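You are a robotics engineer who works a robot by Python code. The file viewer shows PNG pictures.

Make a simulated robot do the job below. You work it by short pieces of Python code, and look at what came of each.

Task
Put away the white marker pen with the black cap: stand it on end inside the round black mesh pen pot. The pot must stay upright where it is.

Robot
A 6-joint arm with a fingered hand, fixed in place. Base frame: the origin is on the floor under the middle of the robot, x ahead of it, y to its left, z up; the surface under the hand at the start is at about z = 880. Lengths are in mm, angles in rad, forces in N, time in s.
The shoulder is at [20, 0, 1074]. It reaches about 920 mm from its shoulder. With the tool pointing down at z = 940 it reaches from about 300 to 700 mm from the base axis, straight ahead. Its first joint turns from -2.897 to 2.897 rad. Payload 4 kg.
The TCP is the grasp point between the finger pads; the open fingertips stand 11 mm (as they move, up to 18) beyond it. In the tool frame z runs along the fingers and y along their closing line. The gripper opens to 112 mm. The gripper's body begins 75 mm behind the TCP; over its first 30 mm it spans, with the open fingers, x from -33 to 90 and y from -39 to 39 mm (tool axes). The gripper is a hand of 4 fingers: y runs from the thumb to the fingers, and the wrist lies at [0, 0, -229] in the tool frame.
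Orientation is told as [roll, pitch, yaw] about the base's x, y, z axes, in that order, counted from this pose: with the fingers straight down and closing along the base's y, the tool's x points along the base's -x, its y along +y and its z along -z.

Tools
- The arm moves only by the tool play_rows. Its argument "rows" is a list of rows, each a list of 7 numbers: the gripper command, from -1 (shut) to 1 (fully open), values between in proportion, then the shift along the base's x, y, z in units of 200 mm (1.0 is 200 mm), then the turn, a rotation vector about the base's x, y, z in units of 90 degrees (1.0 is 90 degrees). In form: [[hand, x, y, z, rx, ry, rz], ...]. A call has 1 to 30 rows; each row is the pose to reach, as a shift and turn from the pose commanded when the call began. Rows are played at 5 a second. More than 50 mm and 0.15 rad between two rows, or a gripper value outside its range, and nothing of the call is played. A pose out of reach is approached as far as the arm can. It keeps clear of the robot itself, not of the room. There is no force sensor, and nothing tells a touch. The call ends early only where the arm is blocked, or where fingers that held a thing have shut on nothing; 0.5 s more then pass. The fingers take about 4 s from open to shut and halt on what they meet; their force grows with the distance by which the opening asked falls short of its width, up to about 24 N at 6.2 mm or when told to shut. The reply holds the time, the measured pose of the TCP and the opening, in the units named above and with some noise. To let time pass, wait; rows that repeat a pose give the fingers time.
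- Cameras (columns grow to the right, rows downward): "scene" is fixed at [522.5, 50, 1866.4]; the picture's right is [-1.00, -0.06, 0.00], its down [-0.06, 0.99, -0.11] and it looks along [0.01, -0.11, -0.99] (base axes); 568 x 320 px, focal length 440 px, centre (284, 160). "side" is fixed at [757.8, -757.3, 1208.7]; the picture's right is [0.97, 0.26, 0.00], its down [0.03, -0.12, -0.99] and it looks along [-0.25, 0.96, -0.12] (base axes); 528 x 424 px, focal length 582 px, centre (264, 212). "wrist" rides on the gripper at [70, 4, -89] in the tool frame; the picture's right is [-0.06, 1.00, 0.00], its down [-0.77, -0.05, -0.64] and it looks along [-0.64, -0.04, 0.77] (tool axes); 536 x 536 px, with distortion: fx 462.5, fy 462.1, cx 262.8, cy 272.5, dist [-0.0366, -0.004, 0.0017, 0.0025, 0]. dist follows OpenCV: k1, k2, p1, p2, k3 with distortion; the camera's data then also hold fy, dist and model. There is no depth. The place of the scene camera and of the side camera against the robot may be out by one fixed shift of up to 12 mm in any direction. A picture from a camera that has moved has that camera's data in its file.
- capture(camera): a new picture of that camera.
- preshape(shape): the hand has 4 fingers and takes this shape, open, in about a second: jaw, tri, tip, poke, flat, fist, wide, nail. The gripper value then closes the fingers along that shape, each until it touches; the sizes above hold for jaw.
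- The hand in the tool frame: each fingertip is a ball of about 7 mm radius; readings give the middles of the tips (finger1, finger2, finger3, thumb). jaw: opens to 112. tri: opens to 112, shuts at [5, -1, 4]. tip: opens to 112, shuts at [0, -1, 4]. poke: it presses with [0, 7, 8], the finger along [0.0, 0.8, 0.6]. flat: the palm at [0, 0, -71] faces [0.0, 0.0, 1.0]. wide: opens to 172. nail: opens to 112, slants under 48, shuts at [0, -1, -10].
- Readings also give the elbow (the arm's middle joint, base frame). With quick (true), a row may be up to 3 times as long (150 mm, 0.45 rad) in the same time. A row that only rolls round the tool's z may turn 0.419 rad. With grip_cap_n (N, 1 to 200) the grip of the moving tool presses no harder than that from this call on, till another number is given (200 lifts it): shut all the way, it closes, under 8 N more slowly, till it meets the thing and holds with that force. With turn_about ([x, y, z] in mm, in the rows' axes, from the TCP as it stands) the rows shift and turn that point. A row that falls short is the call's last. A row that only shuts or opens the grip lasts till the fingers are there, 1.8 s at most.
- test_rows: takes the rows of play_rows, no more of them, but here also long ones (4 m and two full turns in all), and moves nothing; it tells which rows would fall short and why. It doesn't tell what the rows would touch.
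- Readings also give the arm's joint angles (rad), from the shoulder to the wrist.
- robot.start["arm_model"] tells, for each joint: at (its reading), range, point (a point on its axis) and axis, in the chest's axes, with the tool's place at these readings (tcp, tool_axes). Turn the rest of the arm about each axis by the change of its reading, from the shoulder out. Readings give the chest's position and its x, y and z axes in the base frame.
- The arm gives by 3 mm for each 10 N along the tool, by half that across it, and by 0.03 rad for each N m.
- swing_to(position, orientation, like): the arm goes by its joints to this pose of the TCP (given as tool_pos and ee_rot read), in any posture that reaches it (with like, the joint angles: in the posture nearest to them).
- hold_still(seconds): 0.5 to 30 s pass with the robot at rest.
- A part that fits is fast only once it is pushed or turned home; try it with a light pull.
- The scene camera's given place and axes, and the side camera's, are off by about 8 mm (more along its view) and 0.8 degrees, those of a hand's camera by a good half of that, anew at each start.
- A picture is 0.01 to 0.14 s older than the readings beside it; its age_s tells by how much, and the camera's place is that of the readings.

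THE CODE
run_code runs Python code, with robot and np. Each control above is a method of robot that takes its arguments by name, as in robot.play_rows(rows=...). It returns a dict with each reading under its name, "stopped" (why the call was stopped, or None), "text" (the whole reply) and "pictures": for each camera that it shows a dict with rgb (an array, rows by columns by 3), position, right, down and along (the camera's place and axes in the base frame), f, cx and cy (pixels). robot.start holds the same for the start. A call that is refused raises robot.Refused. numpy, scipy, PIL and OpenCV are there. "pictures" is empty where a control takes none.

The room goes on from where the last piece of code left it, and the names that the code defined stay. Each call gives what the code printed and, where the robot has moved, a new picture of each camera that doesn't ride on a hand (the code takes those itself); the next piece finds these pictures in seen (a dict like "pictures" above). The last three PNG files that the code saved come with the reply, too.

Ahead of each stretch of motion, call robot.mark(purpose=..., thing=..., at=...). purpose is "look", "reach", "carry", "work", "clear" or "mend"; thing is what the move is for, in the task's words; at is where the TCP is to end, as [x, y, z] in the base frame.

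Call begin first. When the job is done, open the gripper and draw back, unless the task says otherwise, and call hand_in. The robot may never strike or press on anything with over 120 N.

Request:
begin()

```text
The code runs in /workdir/runs/start0.
clock: 0.0
tool_pos: [398.4, -21.8, 1216.5]
ee_rot: [0.0, -0.001, 0.0]
gripper_width: 112.0
shape: jaw
fingertips: [[18.9, 62.1, 5.0], [0.1, 62.6, 5.3], [-18.7, 61.4, 5.3], [-1.2, -63.7, 3.0]]
joint angles: [0.058, 0.101, 0.0, 1.63, 0.0, 1.41, -1.628]
elbow: [97.1, -4.5, 1457.1]
chest position: [0.5, 0.2, 1073.4]
chest axes: [[1.0, 0.0, 0.0], [0.0, 1.0, 0.0], [0.0, 0.0, 1.0]]
at 0 s; pictures: scene, side
```

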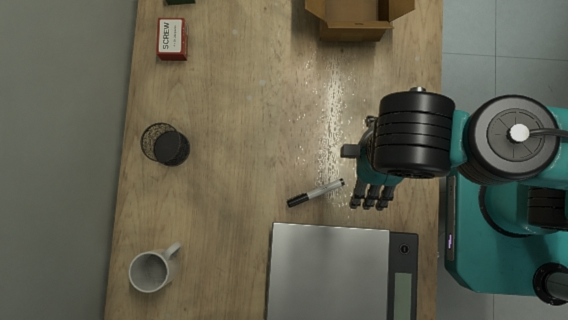

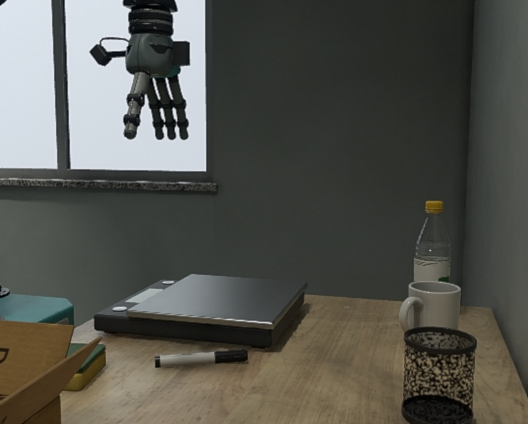

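```python
from PIL import Image
import cv2
print(robot.start.keys())
print(robot.start['arm_model'])
P={}
for c in ['scene','side','wrist']:
    r=robot.capture(camera=c)
    p=r['pictures'][c]; P[c]=p
    print(c,{k:v for k,v in p.items() if k!='rgb'})
    Image.fromarray(p['rgb']).resize((p['rgb'].shape[1]*3,p['rgb'].shape[0]*3) if c!='wrist' else (1072,1072),Image.LANCZOS).save(c+'.png')
print(r['text'])
```

```text
dict_keys(['stopped', 'text', 'clock', 'tool_pos', 'ee_rot', 'gripper_width', 'shape', 'fingertips', 'joint angles', 'elbow', 'chest position', 'chest axes', 'pictures', 'arm_model'])
{'at': [0.05742, 0.10123, 0.0, 1.62979, 0.0, 1.41058, -1.62822], 'range': [[-2.86234, 2.86234], [-1.46608, 2.05949], [0.0, 0.0], [0.03491, 2.56563], [-1.46608, 1.46608], [-2.00713, 2.00713], [-3.00197, 3.00197]], 'point': [[20.0, 0.0, -164.7], [20.0, 0.0, 0.0], [31.8, -0.7, 115.9], [96.2, -4.4, 382.7], [322.8, -17.4, 383.8], [399.3, -21.8, 371.4], [399.3, -21.8, 301.4]], 'axis': [[0.0, 0.0, -1.0], [0.0575, 0.9983, 0.0], [0.0, 0.0, 0.0], [0.0575, 0.9983, 0.0], [-0.1593, 0.0092, -0.9872], [0.0574, 0.9983, 0.0], [0.0, 0.0, -1.0]], 'slides': [False, False, False, False, False, False, False], 'tcp': [399.3, -21.8, 142.7], 'tool_axes': [[-1.0, 0.0, 0.0], [0.0, 1.0, 0.0], [0.0, 0.0, -1.0]]}
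scene {'position': array([ 522.5,   50. , 1866.4]), 'right': array([-0.9983, -0.0584,  0.    ]), 'down': array([-0.0581,  0.9921, -0.1109]), 'along': array([ 0.0065, -0.1108, -0.9938]), 'f': 439.6, 'cx': 284.0, 'cy': 160.0, 'age_s': 0.033}
side {'position': array([ 757.8, -757.3, 1208.7]), 'right': array([0.9666, 0.2563, 0.    ]), 'down': array([ 0.0309, -0.1167, -0.9927]), 'along': array([-0.2544,  0.9595, -0.1207]), 'f': 582.5, 'cx': 264.0, 'cy': 212.0, 'age_s': 0.036}
wrist {'position': array([ 329.3,  -17.3, 1307.3]), 'right': array([6.36e-02, 9.98e-01, 4.00e-04]), 'down': array([ 0.7647, -0.0491,  0.6425]), 'along': array([ 0.6412, -0.0406, -0.7663]), 'f': 462.5, 'cx': 262.8, 'cy': 272.5, 'fy': 462.1, 'dist': array([-0.0366, -0.004 ,  0.0017,  0.0025,  0.    ]), 'model': 'radial', 'age_s': 0.024}
taken
at 0 s; pictures: scene.png, side.png, wrist.png
```

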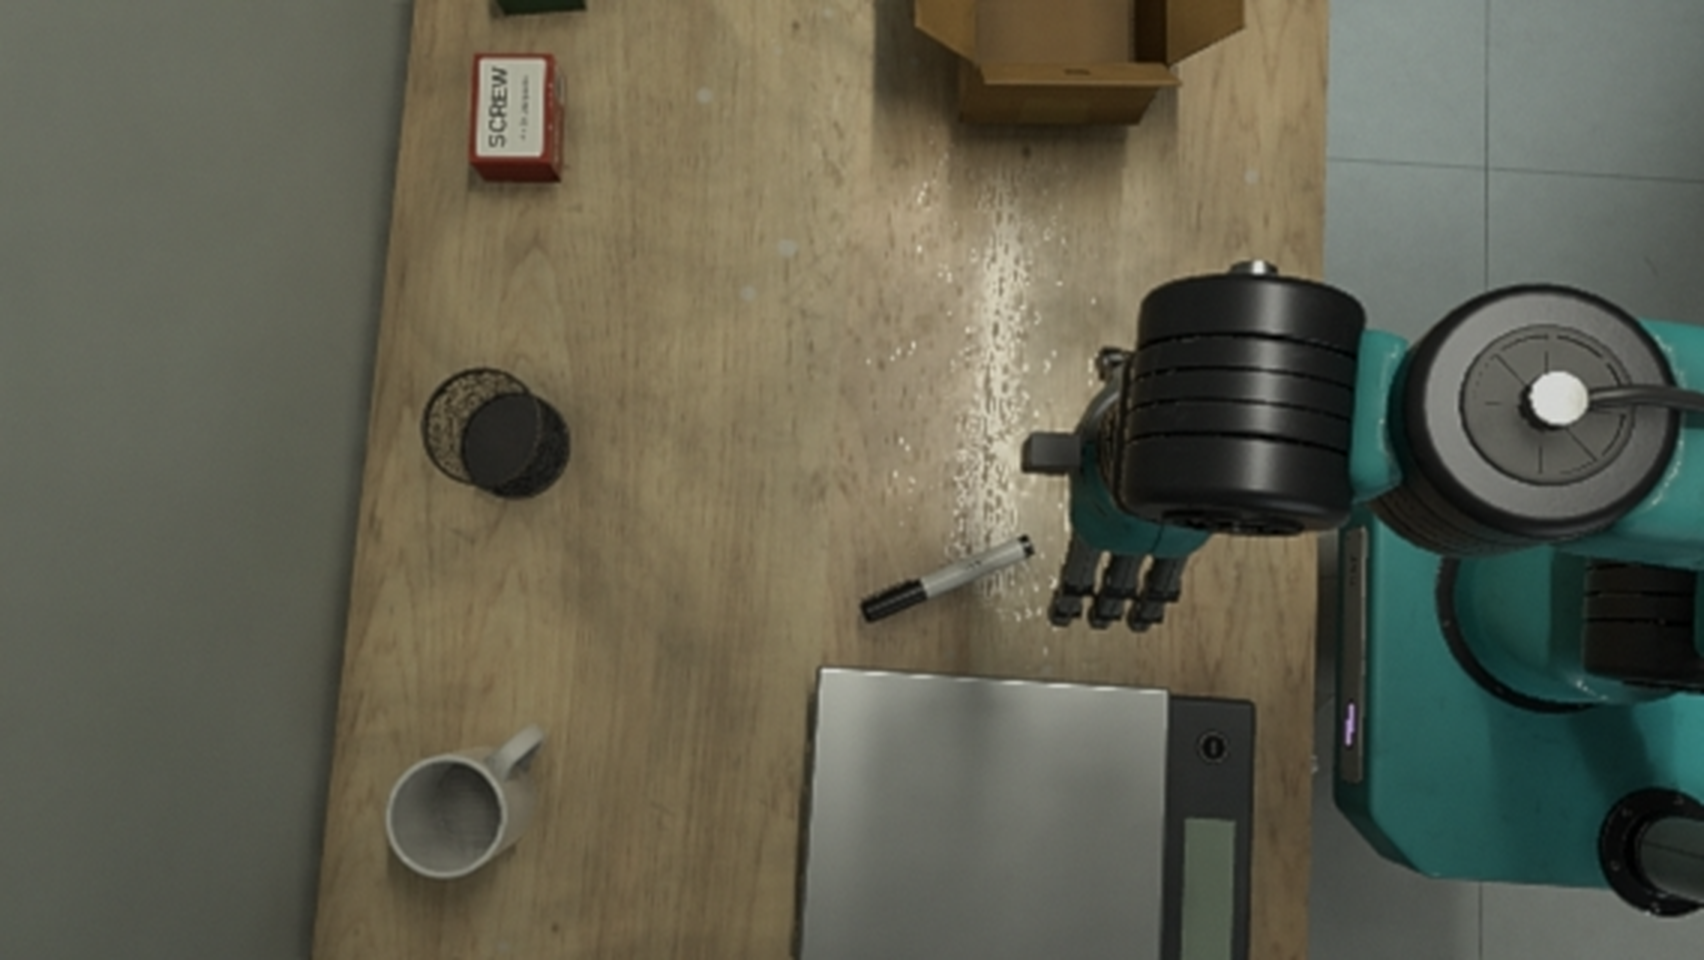

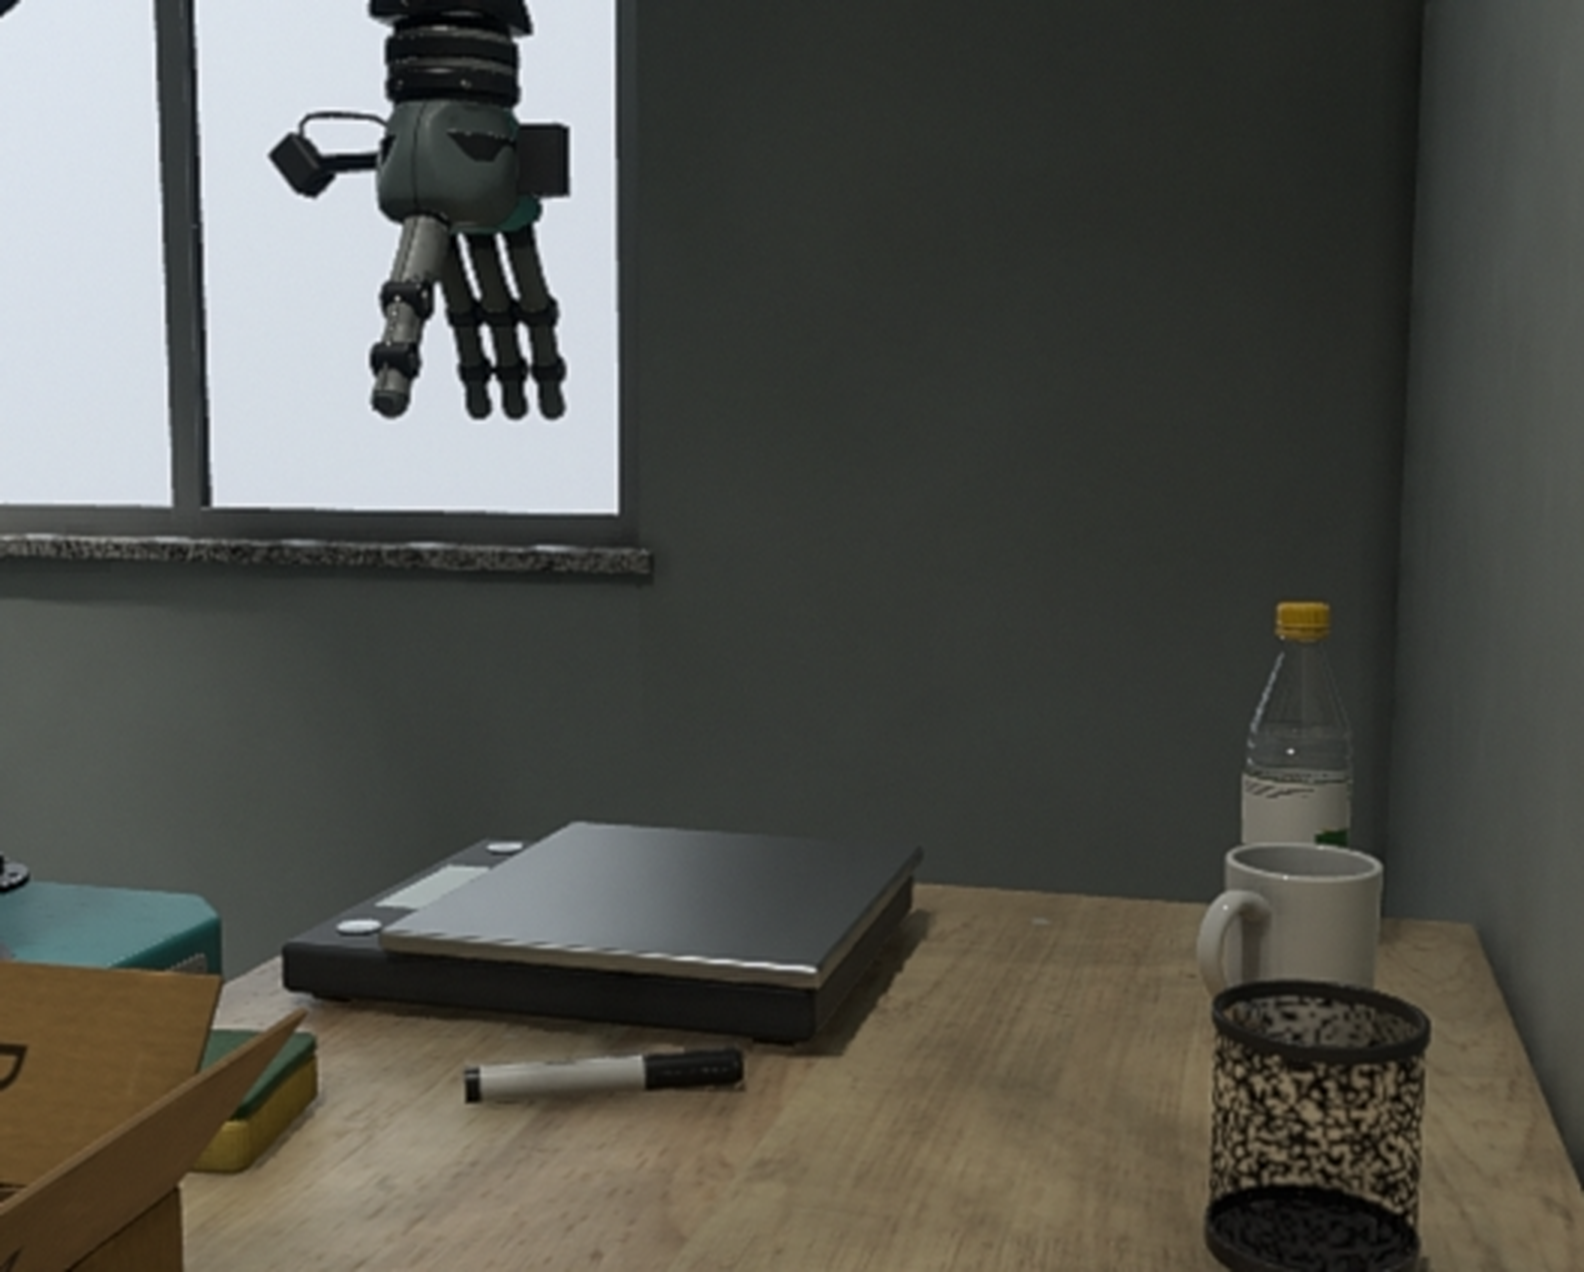

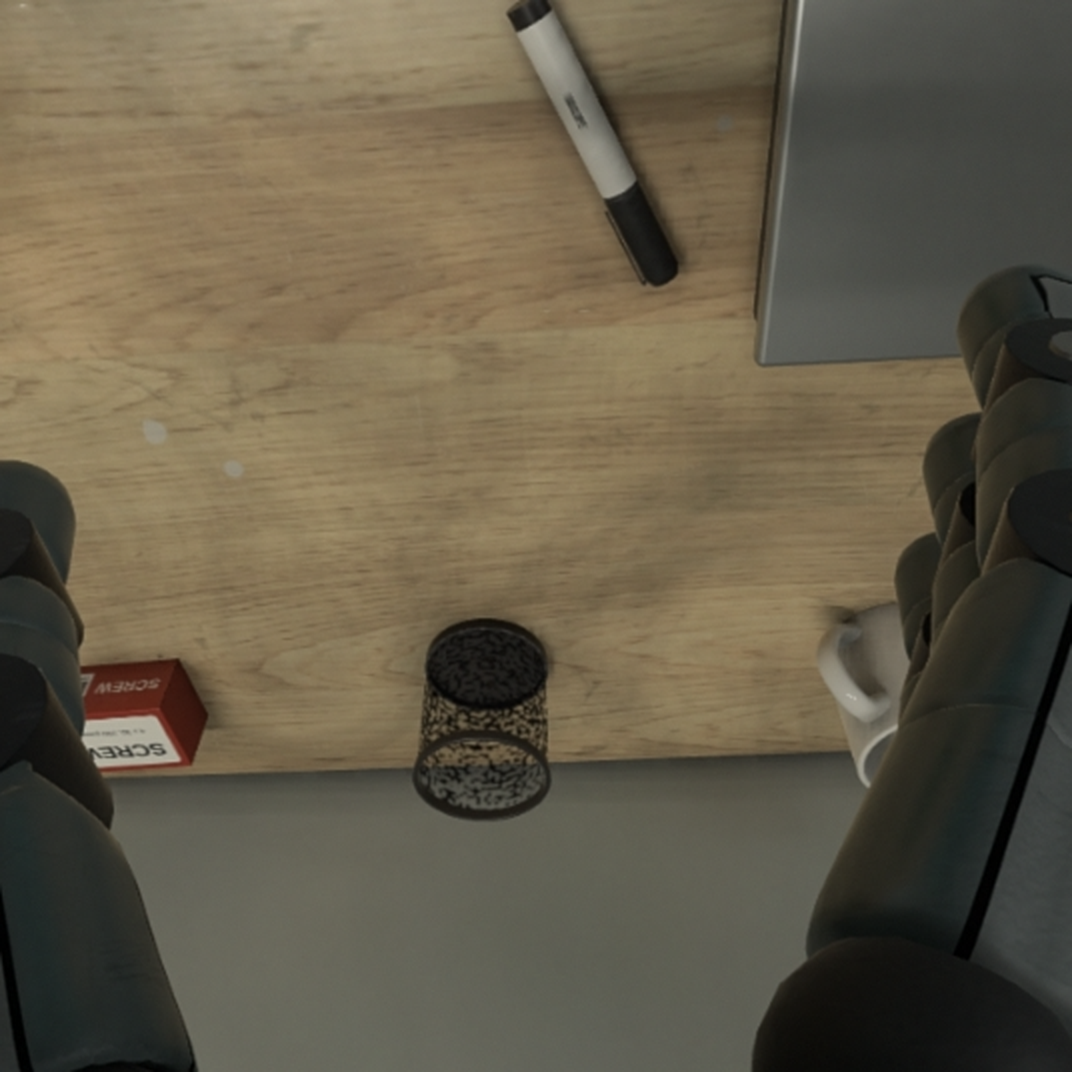

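```python
def avgcap(c,n=5):
    ims=[];
    for i in range(n):
        p=robot.capture(camera=c)['pictures'][c]; ims.append(p['rgb'].astype(float))
    p=dict(p); p['rgb']=np.mean(ims,0).round().astype(np.uint8); return p
def ray(p,u,v):
    if 'dist' in p:
        K=np.array([[p['f'],0,p['cx']],[0,p['fy'],p['cy']],[0,0,1]])
        x,y=cv2.undistortPoints(np.array([[[u,v]]],float),K,np.array(p['dist']))[0,0]
    else:
        x=(u-p['cx'])/p['f']; y=(v-p['cy'])/p['f']
    d=p['along']+x*p['right']+y*p['down']
    return np.array(p['position'],float),d/np.linalg.norm(d)
def proj(p,X):
    X=np.atleast_2d(np.array(X,float))-p['position']
    c=np.stack([X@p['right'],X@p['down'],X@p['along']],1)
    if 'dist' in p:
        K=np.array([[p['f'],0,p['cx']],[0,p['fy'],p['cy']],[0,0,1]])
        return cv2.projectPoints(c,np.zeros(3),np.zeros(3),K,np.array(p['dist']))[0][:,0]
    return np.stack([p['cx']+p['f']*c[:,0]/c[:,2],p['cy']+p['f']*c[:,1]/c[:,2]],1)
def atz(p,u,v,z):
    o,d=ray(p,u,v); return o+d*(z-o[2])/d[2]
def tri(obs):
    A=np.zeros((3,3));b=np.zeros(3);R=[]
    for p,u,v in obs:
        o,d=ray(p,u,v); M=np.eye(3)-np.outer(d,d); A+=M;b+=M@o;R.append((o,M))
    X=np.linalg.solve(A,b)
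    return X.round(1),[round(float(np.linalg.norm(M@(X-o))),1) for o,M in R]
def crop(p,box,s,name):
    im=Image.fromarray(p['rgb']).crop(box); im=im.resize((im.width*s,im.height*s),Image.BICUBIC); im.save(name)
for c in P: P[c]=avgcap(c)
S,D,W=P['scene'],P['side'],P['wrist']
pts={'tail':((1031/3,545/3),(466/3,1085/3),(524/2,5/2)),
'capend':((864/3,612/3),(743/3,1066/3),(663/2,278/2)),
'joint':((922/3,589/3),(645/3,1072/3),(621/2,190/2)),
'rim':((482/3,427/3),(1322/3,1020/3),(482/2,775/2)),
'base':((516/3,445/3),(1313/3,1240/3),(487/2,664/2)),
'scale corner':((820/3,669/3),(818/3,970/3),(762/2,364/2))}
for k,(a,b,c) in pts.items():
    print(k,tri([(S,*a),(D,*b),(W,*c)]),tri([(S,*a),(D,*b)]),tri([(W,*c),(D,*b)]))
    z={'rim':975,'base':883,'scale corner':925}.get(k,889)
    print('   ',atz(S,*a,z).round(1),atz(D,*b,z).round(1),atz(W,*c,z).round(1))
crop(S,(270,160,400,240),10,'a.png');crop(D,(140,330,270,385),10,'b.png');crop(W,(220,0,400,180),6,'c.png')
```

```text
tail (array([396.9, -19.5, 893.9]), [3.1, 3.4, 2.9]) (array([396.5, -17. , 893.2]), [2.7, 2.7]) (array([398.7, -21.2, 894.1]), [2.5, 2.5])
    [393.5 -18.3 889. ] [394.7  -7.1 889. ] [397.3 -22.4 889. ]
capend (array([517.3,  37.9, 893. ]), [3.0, 4.5, 2.5]) (array([517.8,  39.4, 893.5]), [3.6, 3.6]) (array([519.1,  37.4, 892.8]), [3.3, 3.3])
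    [514.3  38.3 889. ] [517.9  51.7 889. ] [517.5  36.4 889. ]
joint (array([474.4,  18.2, 893.2]), [1.9, 3.4, 2.6]) (array([474.9,  19.8, 893.6]), [2.3, 2.3]) (array([475.5,  17.3, 893.3]), [2.8, 2.8])
    [472.5  18.9 889. ] [473.1  31.4 889. ] [474.3  16.3 889. ]
rim (array([785. , -71.3, 976.4]), [2.6, 4.4, 2.2]) (array([785.5, -70.6, 977.7]), [3.4, 3.4]) (array([786.9, -71.6, 976.4]), [3.1, 3.1])
    [782.8 -71.  975. ] [789.2 -59.6 975. ] [783.6 -72.2 975. ]
base (array([784.7, -71.1, 886.9]), [2.8, 4.2, 1.7]) (array([785.2, -70.6, 887.8]), [3.4, 3.4]) (array([786.6, -71.3, 886.8]), [2.8, 2.8])
    [782.9 -71.3 883. ] [789.  -58.2 883. ] [786.8 -72.3 883. ]
scale corner (array([545.5,  79.8, 930.7]), [2.3, 4.2, 2.8]) (array([546.1,  81.1, 931.8]), [3.0, 3.0]) (array([546.9,  79.2, 930.6]), [3.3, 3.3])
    [543.4  80.6 925. ] [543.8 102.7 925. ] [546.5  78.9 925. ]
at 0 s; pictures: a.png, b.png, c.png
```

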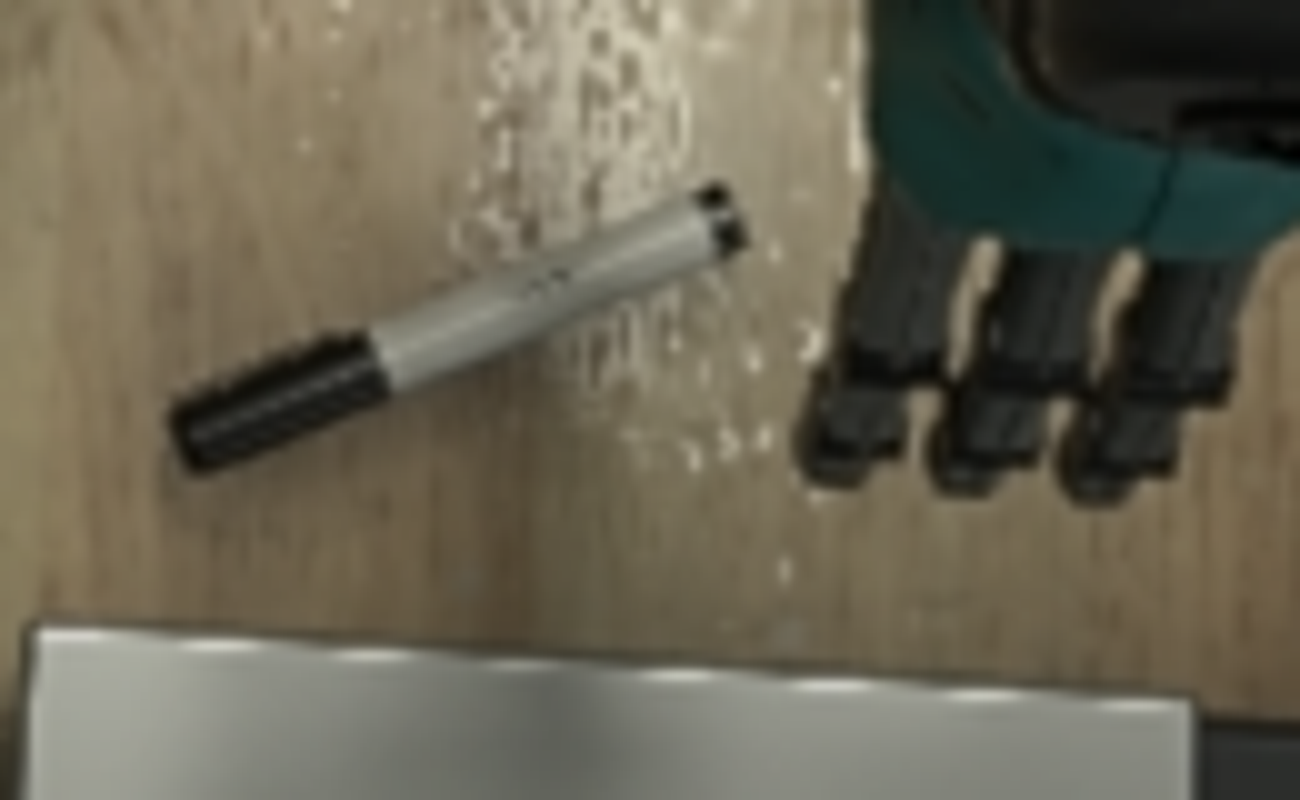

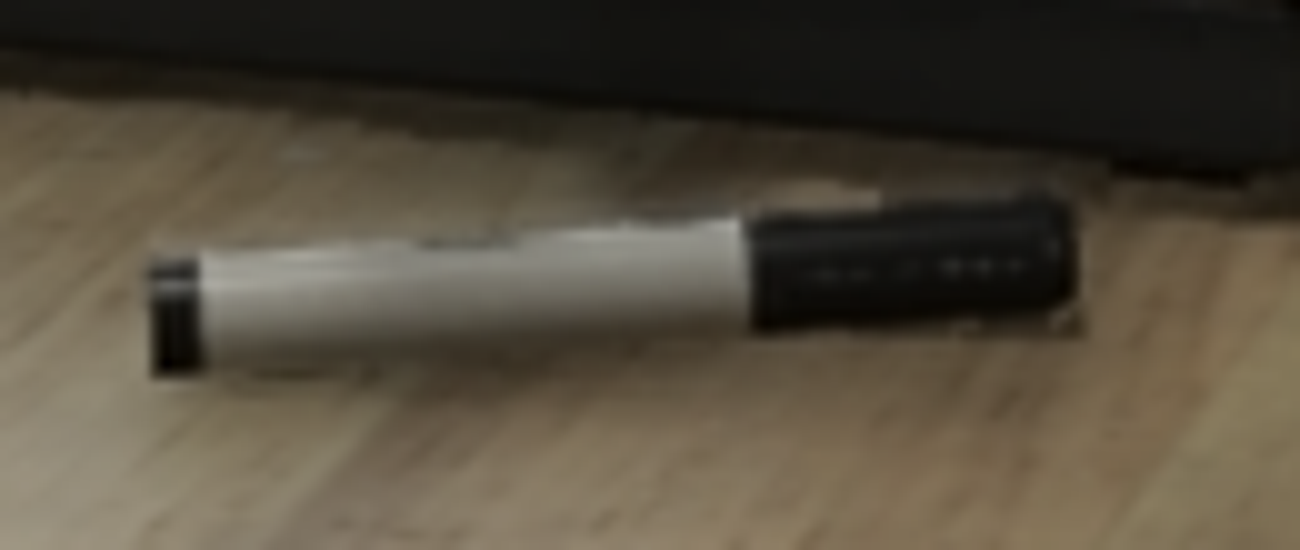

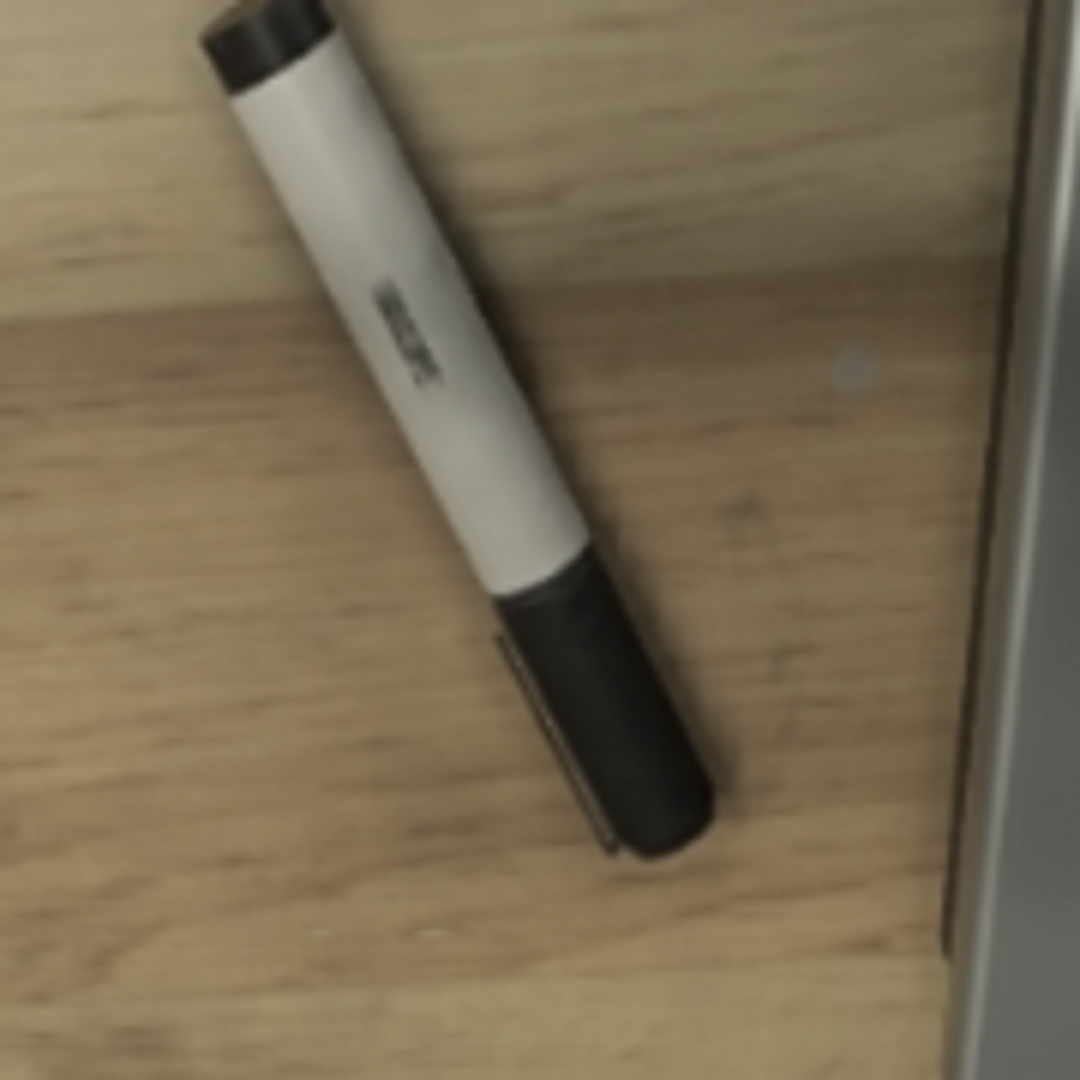

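```python
from scipy.spatial.transform import Rotation as Rot
from PIL import ImageDraw
R0=np.diag([-1.,1,-1])
def Rof(e): return Rot.from_euler('xyz',e).as_matrix()@R0
def tipsW(r): return np.array(r['tool_pos'])+np.array(r['fingertips'])@Rof(r['ee_rot']).T
def over(p,box,s,name,pts=(),curves=(),balls=()):
    im=Image.fromarray(p['rgb']).crop(box); im=im.resize((im.width*s,im.height*s),Image.BICUBIC); d=ImageDraw.Draw(im)
    f=lambda X:(proj(p,X)-np.array(box[:2]))*s
    for X in pts:
        u,v=f(X)[0]; d.line([u-6,v,u+6,v],fill='red'); d.line([u,v-6,u,v+6],fill='red')
    for C in curves: d.line([tuple(q) for q in f(C)],fill='cyan')
    for X in balls:
        u,v=f(X)[0]; rr=7*p['f']/((np.array(X)-p['position'])@p['along'])*s; d.ellipse([u-rr,v-rr,u+rr,v+rr],outline='red')
    im.save(name)
def circ(c,r):
    t=np.linspace(0,2*np.pi,60); return np.array(c)+r*np.stack([np.cos(t),np.sin(t),0*t],1)
T=tipsW(robot.start)
over(D,(80,20,210,150),8,'a.png',balls=T)
cs=[circ([785,-71.3,976.4],38),circ([785,-71.3,886.9],38)]
over(D,(385,310,495,424),8,'b.png',curves=cs)
over(W,(190,295,300,425),8,'c.png',curves=cs)
am=robot.start['arm_model']
def fk(q):
    Rm=np.eye(3);t=np.zeros(3)
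    for i in range(7):
        a=np.array(am['axis'][i]); 
        if not a.any(): continue
        a=a/np.linalg.norm(a); p=np.array(am['point'][i]); Ri=Rot.from_rotvec(a*(q[i]-am['at'][i])).as_matrix()
        t=t+Rm@(p-Ri@p); Rm=Rm@Ri
    return Rm@np.array(am['tcp'])+t+np.array([0,0,1073.8]),Rm@np.array(am['tool_axes']).T
from scipy.optimize import least_squares
def ik(p,R,q0):
    def f(q):
        pp,RR=fk(q); return np.r_[pp-p,300*Rot.from_matrix(RR@R.T).as_rotvec(),0.3*(q-np.array(q0))]
    s=least_squares(f,q0); return s.x.round(3),np.abs(s.fun[:6]).max().round(2)
Rz=lambda a:Rot.from_euler('z',a).as_matrix(); Ry=lambda a:Rot.from_euler('y',a).as_matrix()
print(ik([420,-10,893],Rz(0.452)@R0,am['at']))
h=np.arctan2(-71,765)
for z in (1120,1000):
  for pit in (70,80,90):
    print(z,pit,ik([790,-71,z],Rz(h)@Ry(-np.radians(pit))@Rz(-np.pi)@R0,[0.1,0.9,0,1.4,0,-0.4,1.57]))
```

```text
(array([ 0.025,  0.571, -0.   ,  2.143,  0.   ,  0.428, -2.048]), np.float64(0.0))
1120 70 (array([ 9.200e-02,  7.350e-01,  0.000e+00,  1.433e+00,  1.000e-03,
       -2.480e-01,  1.571e+00]), np.float64(0.0))
1120 80 (array([ 9.200e-02,  7.640e-01, -0.000e+00,  1.520e+00,  1.000e-03,
       -5.380e-01,  1.572e+00]), np.float64(0.0))
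1120 90 (array([ 0.091,  0.819, -0.   ,  1.559,  0.002, -0.807,  1.572]), np.float64(0.0))
1000 70 (array([ 9.200e-02,  9.180e-01,  0.000e+00,  1.502e+00,  1.000e-03,
       -5.010e-01,  1.572e+00]), np.float64(0.0))
1000 80 (array([ 9.100e-02,  9.700e-01,  0.000e+00,  1.547e+00,  1.000e-03,
       -7.720e-01,  1.572e+00]), np.float64(0.0))
1000 90 (array([ 0.091,  1.044, -0.   ,  1.545,  0.002, -1.018,  1.573]), np.float64(0.0))
at 0 s; pictures: a.png, b.png, c.png
```

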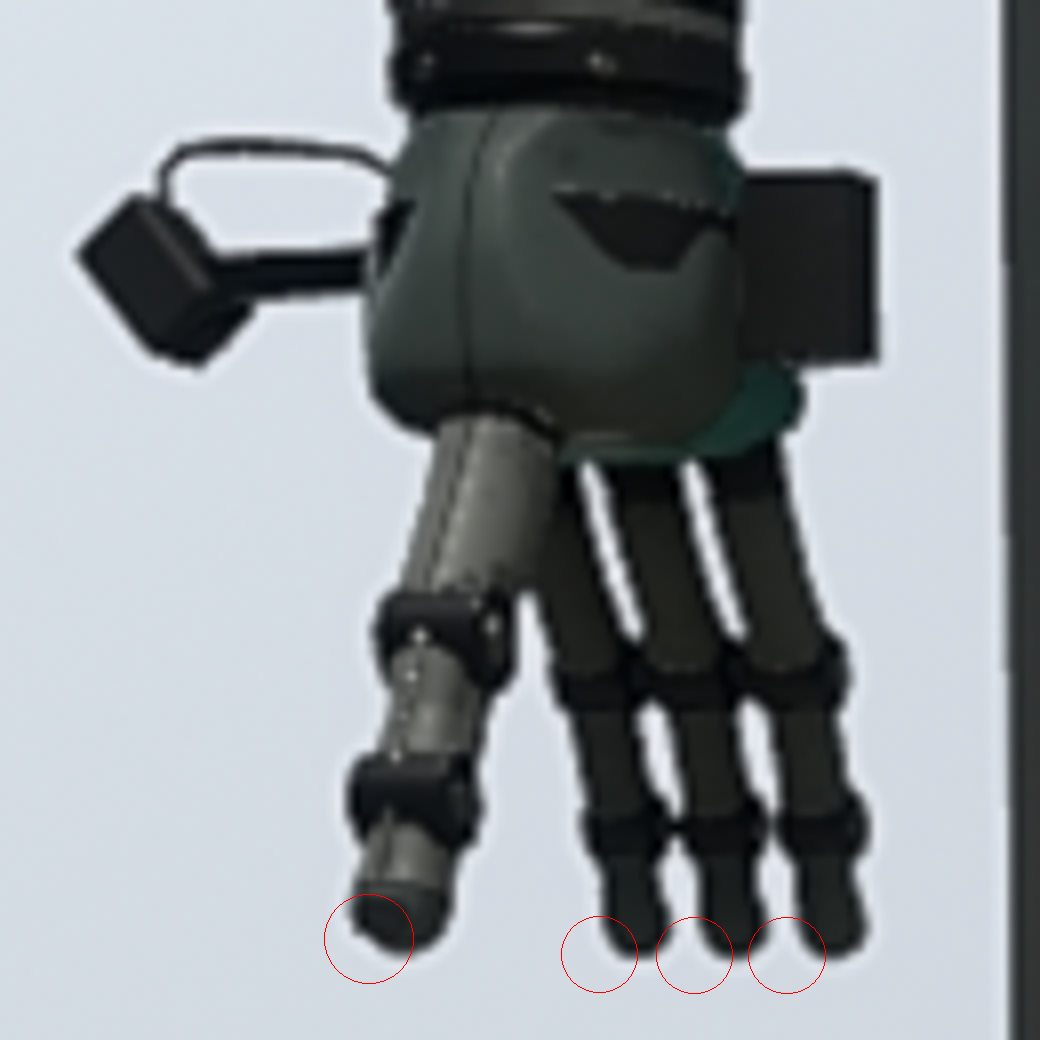

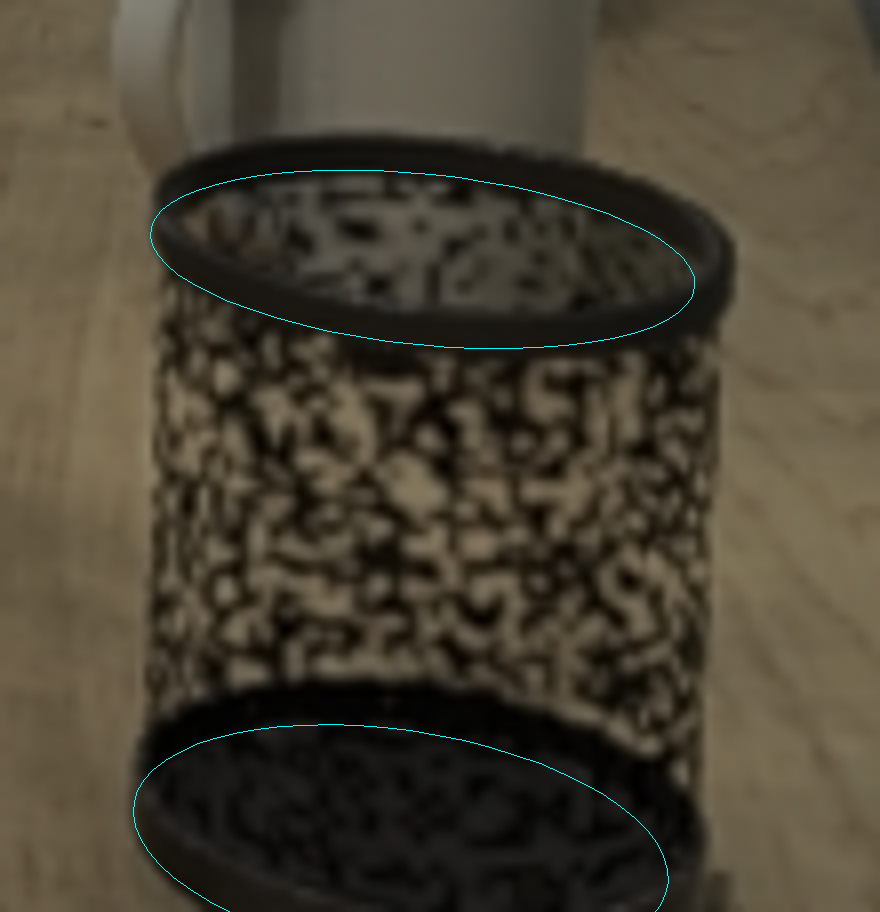

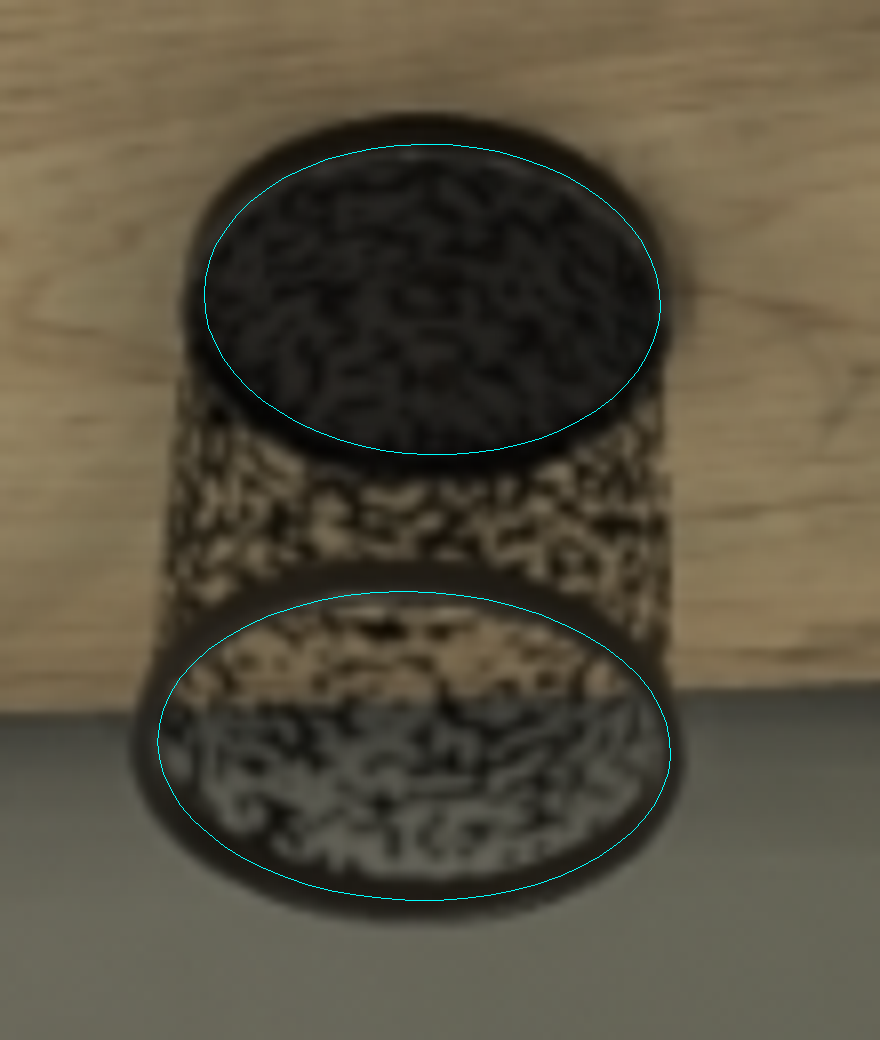

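```python
cmd={'p':np.array([399.0,-21.8,1216.5]),'R':R0.copy(),'g':1.0}
def mkrows(poses):
    return [[float(g),*((np.array(p)-cmd['p'])/200).tolist(),*(Rot.from_matrix(R@cmd['R'].T).as_rotvec()/(np.pi/2)).tolist()] for g,p,R in poses]
def play(poses,**k):
    r=robot.play_rows(rows=mkrows(poses),**k)
    g,p,R=poses[-1]; cmd.update(p=np.array(p,float),R=R,g=g)
    print(r['text']); print('cmd',cmd['p'].round(1),'stopped',r['stopped']); return r
sm=lambda t:t*t*(3-2*t)
def line(p,R,g,n):
    out=[];rv=Rot.from_matrix(R@cmd['R'].T).as_rotvec()
    for i in range(1,n+1):
        s=sm(i/n); out.append((cmd['g']+(g-cmd['g'])*i/n,cmd['p']+(np.array(p)-cmd['p'])*s,Rot.from_rotvec(rv*s).as_matrix()@cmd['R']))
    return out
print('sponge',atz(D,240/3,1170/3,885),atz(D,318/3,1095/3,885))
tail=np.array([396,-21,889.]);cap=np.array([516,37,889.]);u=(cap-tail)/np.linalg.norm(cap-tail);yaw=np.arctan2(u[1],u[0])
G=tail+26*u
tgt=[G[0],G[1],945]
poses=line(tgt,Rz(yaw)@R0,-0.25,12)
print(robot.test_rows(rows=mkrows(poses))['text'])
robot.mark(purpose='reach',thing='white marker pen with the black cap',at=[float(G[0]),float(G[1]),893])
r1=play(poses)
W1=avgcap('wrist');D1=avgcap('side');S1=avgcap('scene')
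over(W1,(0,0,536,536),2,'a.png',pts=[tail,cap,G],balls=tipsW(r1))
over(D1,(100,260,270,400),7,'b.png',pts=[tail,cap,G],balls=tipsW(r1))
```

```text
sponge [ 337.73521215 -113.8835377   885.        ] [326.30397093 -28.05887452 885.        ]
every row is in reach
fingertips at the last pose, as now bent (base frame): [[376.0, 38.0, 940.0], [393.0, 46.0, 940.0], [410.0, 54.0, 940.0], [448.0, -67.0, 942.0]]
clock: 2.9
tool_pos: [420.2, -9.6, 945.5]
ee_rot: [0.001, 0.001, 0.445]
gripper_width: 43.5
shape: jaw
fingertips: [[18.6, 29.5, 4.3], [-0.1, 29.5, 3.7], [-18.8, 29.5, 4.0], [-0.1, -27.8, 2.7]]
joint angles: [0.026, 0.456, 0.0, 2.105, 0.0, 0.581, -2.042]
elbow: [226.7, -3.9, 1407.7]
joints allow a turn about the tool's z of: [5.061, -0.873]
chest position: [0.5, 0.2, 1073.4]
chest axes: [[1.0, 0.0, 0.0], [0.0, 1.0, 0.0], [0.0, 0.0, 1.0]]
cmd [419.4  -9.7 945. ] stopped None
at 3 s; pictures: scene, side, a.png, b.png
```

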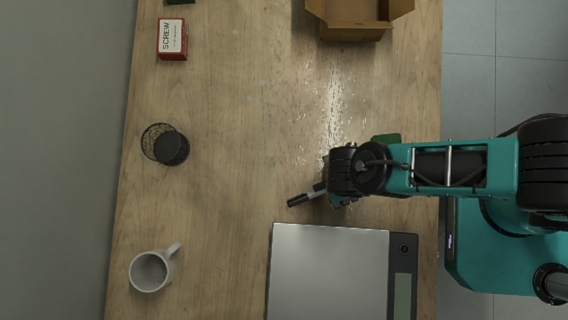

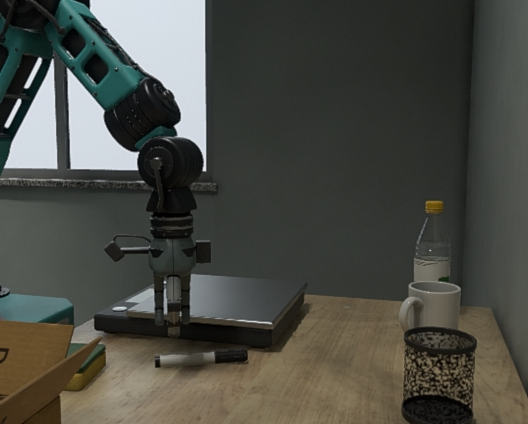

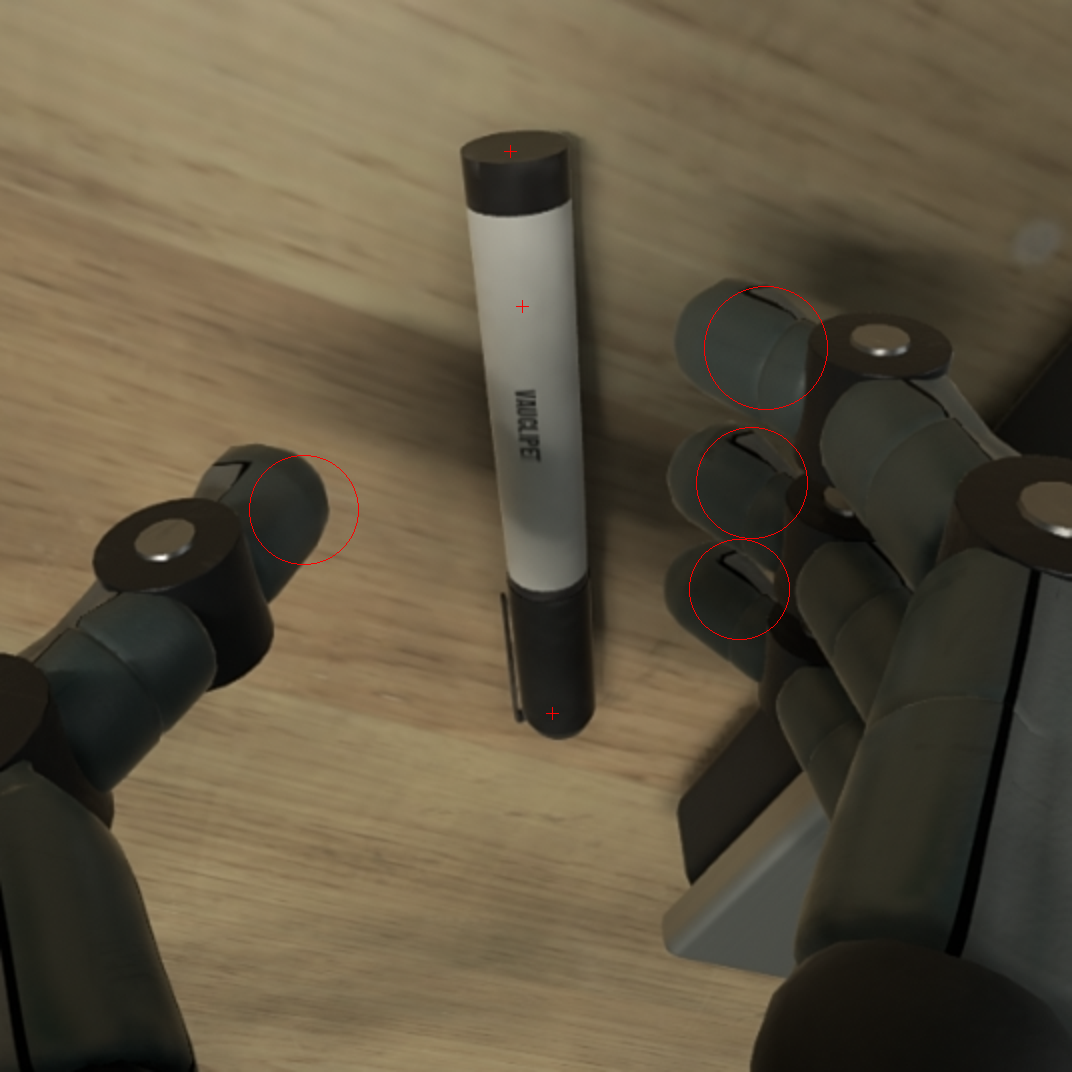

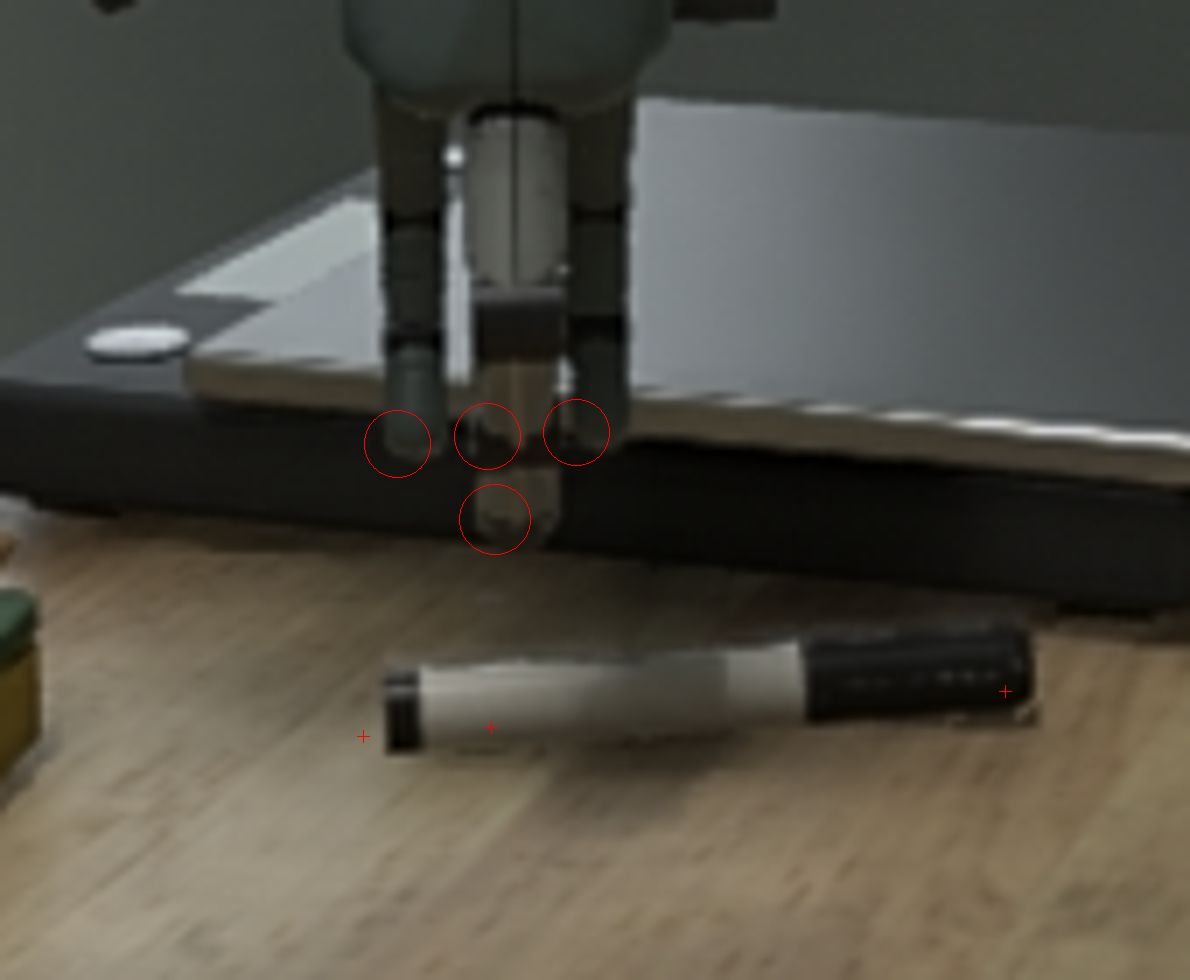

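```python
def adj(p,x):
    q=dict(p); A=np.stack([p['right'],p['down'],p['along']],1)
    q['position']=p['position']+A@x[:3]; B=A@Rot.from_rotvec(x[3:6]).as_matrix()
    q['right'],q['down'],q['along']=B.T; return q
cams={'S':(S,0),'D':(D,1),'W':(W,2),'W1':(W1,2)}
obs=[]
for k,(a,b,c) in pts.items():
    if k in('joint','capend','tail'): continue
    obs+=[(k,'S',a,0.7),(k,'D',b,0.7),(k,'W',c,1)]
obs+=[('tail','S',(270+73.4,160+21.3),.5),('tail','D',(140+15.1,330+31.8),.5),('tail','W',(220+262/6,12/6),1),('tail','W1',(514/2,147/2),1.5),
('joint','S',(270+37.9,160+36.3),.5),('joint','D',(140+74.7,330+27.2),.5),('joint','W',(220+544/6,570/6),1),('joint','W1',(547.5/2,573/2),1.5),
('scale corner','W1',(672/2,948/2),3),
('spot1','S',(787/3,248/3),.6),('spot1','W',(154/2,432/2),1),('spot2','S',(748/3,293/3),.6),('spot2','W',(233/2,469/2),1),
('spot3','W',(220+855/6,370/6),1),('spot3','W1',(1036/2,242/2),1.5)]
T0=tipsW(robot.start);T1=tipsW(r1)
fix=[(T1[0],'W1',(737/2,341/2),3),(T1[1],'W1',(722/2,479/2),3),(T1[2],'W1',(714/2,590/2),3),(T1[3],'W1',(266/2,506/2),3),
(T0[0],'W',(1026/2,329/2),6),(T0[1],'W',(983/2,470/2),6),(T0[2],'W',(948/2,584/2),6),(T0[3],'W',(5/2,522/2),6),
(T0[0],'D',(80+638/8,20+922/8),1),(T0[1],'D',(80+734/8,20+922/8),1),(T0[2],'D',(80+832/8,20+922/8),1),(T0[3],'D',(80+402/8,20+907/8),1),
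(T1[0],'D',(100+416/7,260+426/7),1),(T1[2],'D',(100+600/7,260+416/7),1),(T1[3],'D',(100+518/7,260+508/7),1.3)]
def ba(obs,fix,cams):
    names=sorted({o[0] for o in obs})
    X0=[tri([(cams[o[1]][0],*o[2]) for o in obs if o[0]==n])[0] for n in names]
    def f(x):
        C={k:adj(p,x[6*i:6*i+6]) for k,(p,i) in cams.items()}; X=dict(zip(names,x[19:].reshape(-1,3)))
        r=[x[:18]/np.array([8,8,10,.01,.01,.01]*2+[3,3,4,.006,.006,.006])]
        for n,c,uv,s in obs: r.append((proj(C[c],X[n])[0]-uv)/s)
        for Y,c,uv,s in fix: r.append((proj(C[c],Y)[0]-uv)/s)
        r.append([(X[n][2]-x[18])/.5 for n in names if n.startswith('spot')]+[(X[n][2]-x[18]-9.2)/.7 for n in('tail','joint')])
        return np.concatenate(r)
    s=least_squares(f,np.r_[np.zeros(18),880,np.ravel(X0)],x_scale='jac')
    sd=np.sqrt(np.diag(np.linalg.inv(s.jac.T@s.jac)))
    print('rms',np.sqrt(np.mean(s.fun**2)),'table',s.x[18],sd[18]);print(s.x[:18].reshape(3,6).round(4))
    X=dict(zip(names,s.x[19:].reshape(-1,3)))
    for n,e in zip(names,sd[19:].reshape(-1,3)): print(n,X[n].round(1),e.round(1))
    return s.x[:18].reshape(3,6),X
np.set_printoptions(suppress=True)
cal,X=ba(obs,fix,cams)
Wc=adj(W1,cal[2])
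z=X['tail'][2]
print('dia',np.linalg.norm(atz(Wc,467/2,210/2,z)-atz(Wc,572/2,203/2,z)),np.linalg.norm(atz(Wc,507/2,572/2,z)-atz(Wc,587/2,568/2,z)))
print('capend',atz(adj(S,cal[0]),270+17.8,160+44.3,z),atz(adj(D,cal[1]),140+107.5,330+25.2,z))
```

```text
rms 6.7410849332872225 table 886.6621868972007 1.0602577614218445
[[  3.0032   5.9413  40.8334   0.001    0.015   -0.012 ]
 [-20.1789  29.0134  26.7117   0.0233   0.0082   0.0372]
 [  2.0175   9.4474   1.5134   0.0734   0.0095  -0.0215]]
base [757.2 -62.  869. ] [1.5 1.9 1.7]
joint [457.2  17.6 895.4] [0.7 0.7 1. ]
rim [760.8 -62.  956.8] [1.4 1.9 1.5]
scale corner [524.8  81.  924.4] [1.  1.1 1.2]
spot1 [ 566.4 -223.4  886.4] [1.6 1.5 1.2]
spot2 [ 591.7 -186.9  886.3] [1.6 1.5 1.2]
spot3 [386.7  66.4 887. ] [0.7 1.  1.1]
tail [385.9 -19.8 896.8] [0.5 0.6 1. ]
dia 16.127358756979316 15.712045036494544
capend [497.13530956  38.73883152 896.83649286] [505.3373802   23.96861196 896.83649286]
at 3 s; pictures: none, as the robot has not moved
```

```python
print(atz(W,220+855/6,370/6,880),atz(W1,518,121,880))
obs=[o for o in obs if o[0]!='spot3']
cal,X=ba(obs,fix,cams)
Wc=adj(W1,cal[2])
z=X['tail'][2]
print('dia',np.linalg.norm(atz(Wc,467/2,210/2,z)-atz(Wc,572/2,203/2,z)),np.linalg.norm(atz(Wc,507/2,572/2,z)-atz(Wc,587/2,568/2,z)))
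print('capend',atz(adj(S,cal[0]),270+17.8,160+44.3,z),atz(adj(D,cal[1]),140+107.5,330+25.2,z))
```

```text
[450.79432942  62.62449044 880.        ] [378.01684539  70.57202887 880.        ]
rms 0.5294274589949156 table 880.5053421276048 1.1104013482246433
[[ 0.0935  3.077   3.5591  0.0002  0.0002 -0.0078]
 [-5.458   5.0007  6.9748  0.0008 -0.0019 -0.0041]
 [ 3.3518  1.0986  0.2922  0.0085  0.0045 -0.0049]]
base [780.9 -65.4 884.2] [1.7 2.  1.7]
joint [470.8  21.1 889.9] [0.8 0.8 1. ]
rim [780.9 -65.5 973.9] [1.6 2.  1.5]
scale corner [541.7  83.1 927.5] [1.1 1.2 1.2]
spot1 [ 589.8 -232.3  880.5] [1.8 1.6 1.2]
spot2 [ 616.9 -195.   880.5] [1.8 1.6 1.2]
tail [393.9 -17.3 889.4] [0.6 0.6 1.1]
dia 16.795192950669215 16.90732670377963
capend [513.53256554  41.3861312  889.42643983] [514.07677194  42.52374302 889.42643983]
at 3 s; pictures: none, as the robot has not moved
```

```python
tail=X['tail'].copy();u=X['joint']-tail;u[2]=0;u/=np.linalg.norm(u);yaw=np.arctan2(u[1],u[0]);L=133.6;cap=tail+L*u
G=tail+25*u;G[2]=892.3
robot.mark(purpose='reach',thing='white marker pen with the black cap',at=G.round(1).tolist())
Rg=Rz(yaw)@R0
poses=line(G,Rg,-0.42,5)+[(-1,G,Rg)]
r2=play(poses,grip_cap_n=14)
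W2=avgcap('wrist');D2=avgcap('side')
over(adj(W2,cal[2]),(0,0,536,536),2,'a.png',pts=[tail,cap],balls=tipsW(r2))
over(adj(D2,cal[1]),(100,260,270,400),7,'b.png',pts=[tail,cap],balls=tipsW(r2))
```

```text
clock: 6.0
tool_pos: [417.6, -7.9, 893.1]
ee_rot: [0.003, 0.004, 0.463]
gripper_width: 14.7
shape: jaw
fingertips: [[19.1, 14.5, 3.9], [-0.2, 13.7, 4.1], [-19.1, 14.2, 3.4], [0.3, -12.8, 1.0]]
joint angles: [0.017, 0.567, 0.0, 2.152, 0.0, 0.426, -2.053]
elbow: [262.1, -5.5, 1382.9]
joints allow a turn about the tool's z of: [5.061, -0.873]
chest position: [0.5, 0.2, 1073.4]
chest axes: [[1.0, 0.0, 0.0], [0.0, 1.0, 0.0], [0.0, 0.0, 1.0]]
cmd [416.3  -6.2 892.3] stopped None
at 6 s; pictures: scene, side, a.png, b.png
```

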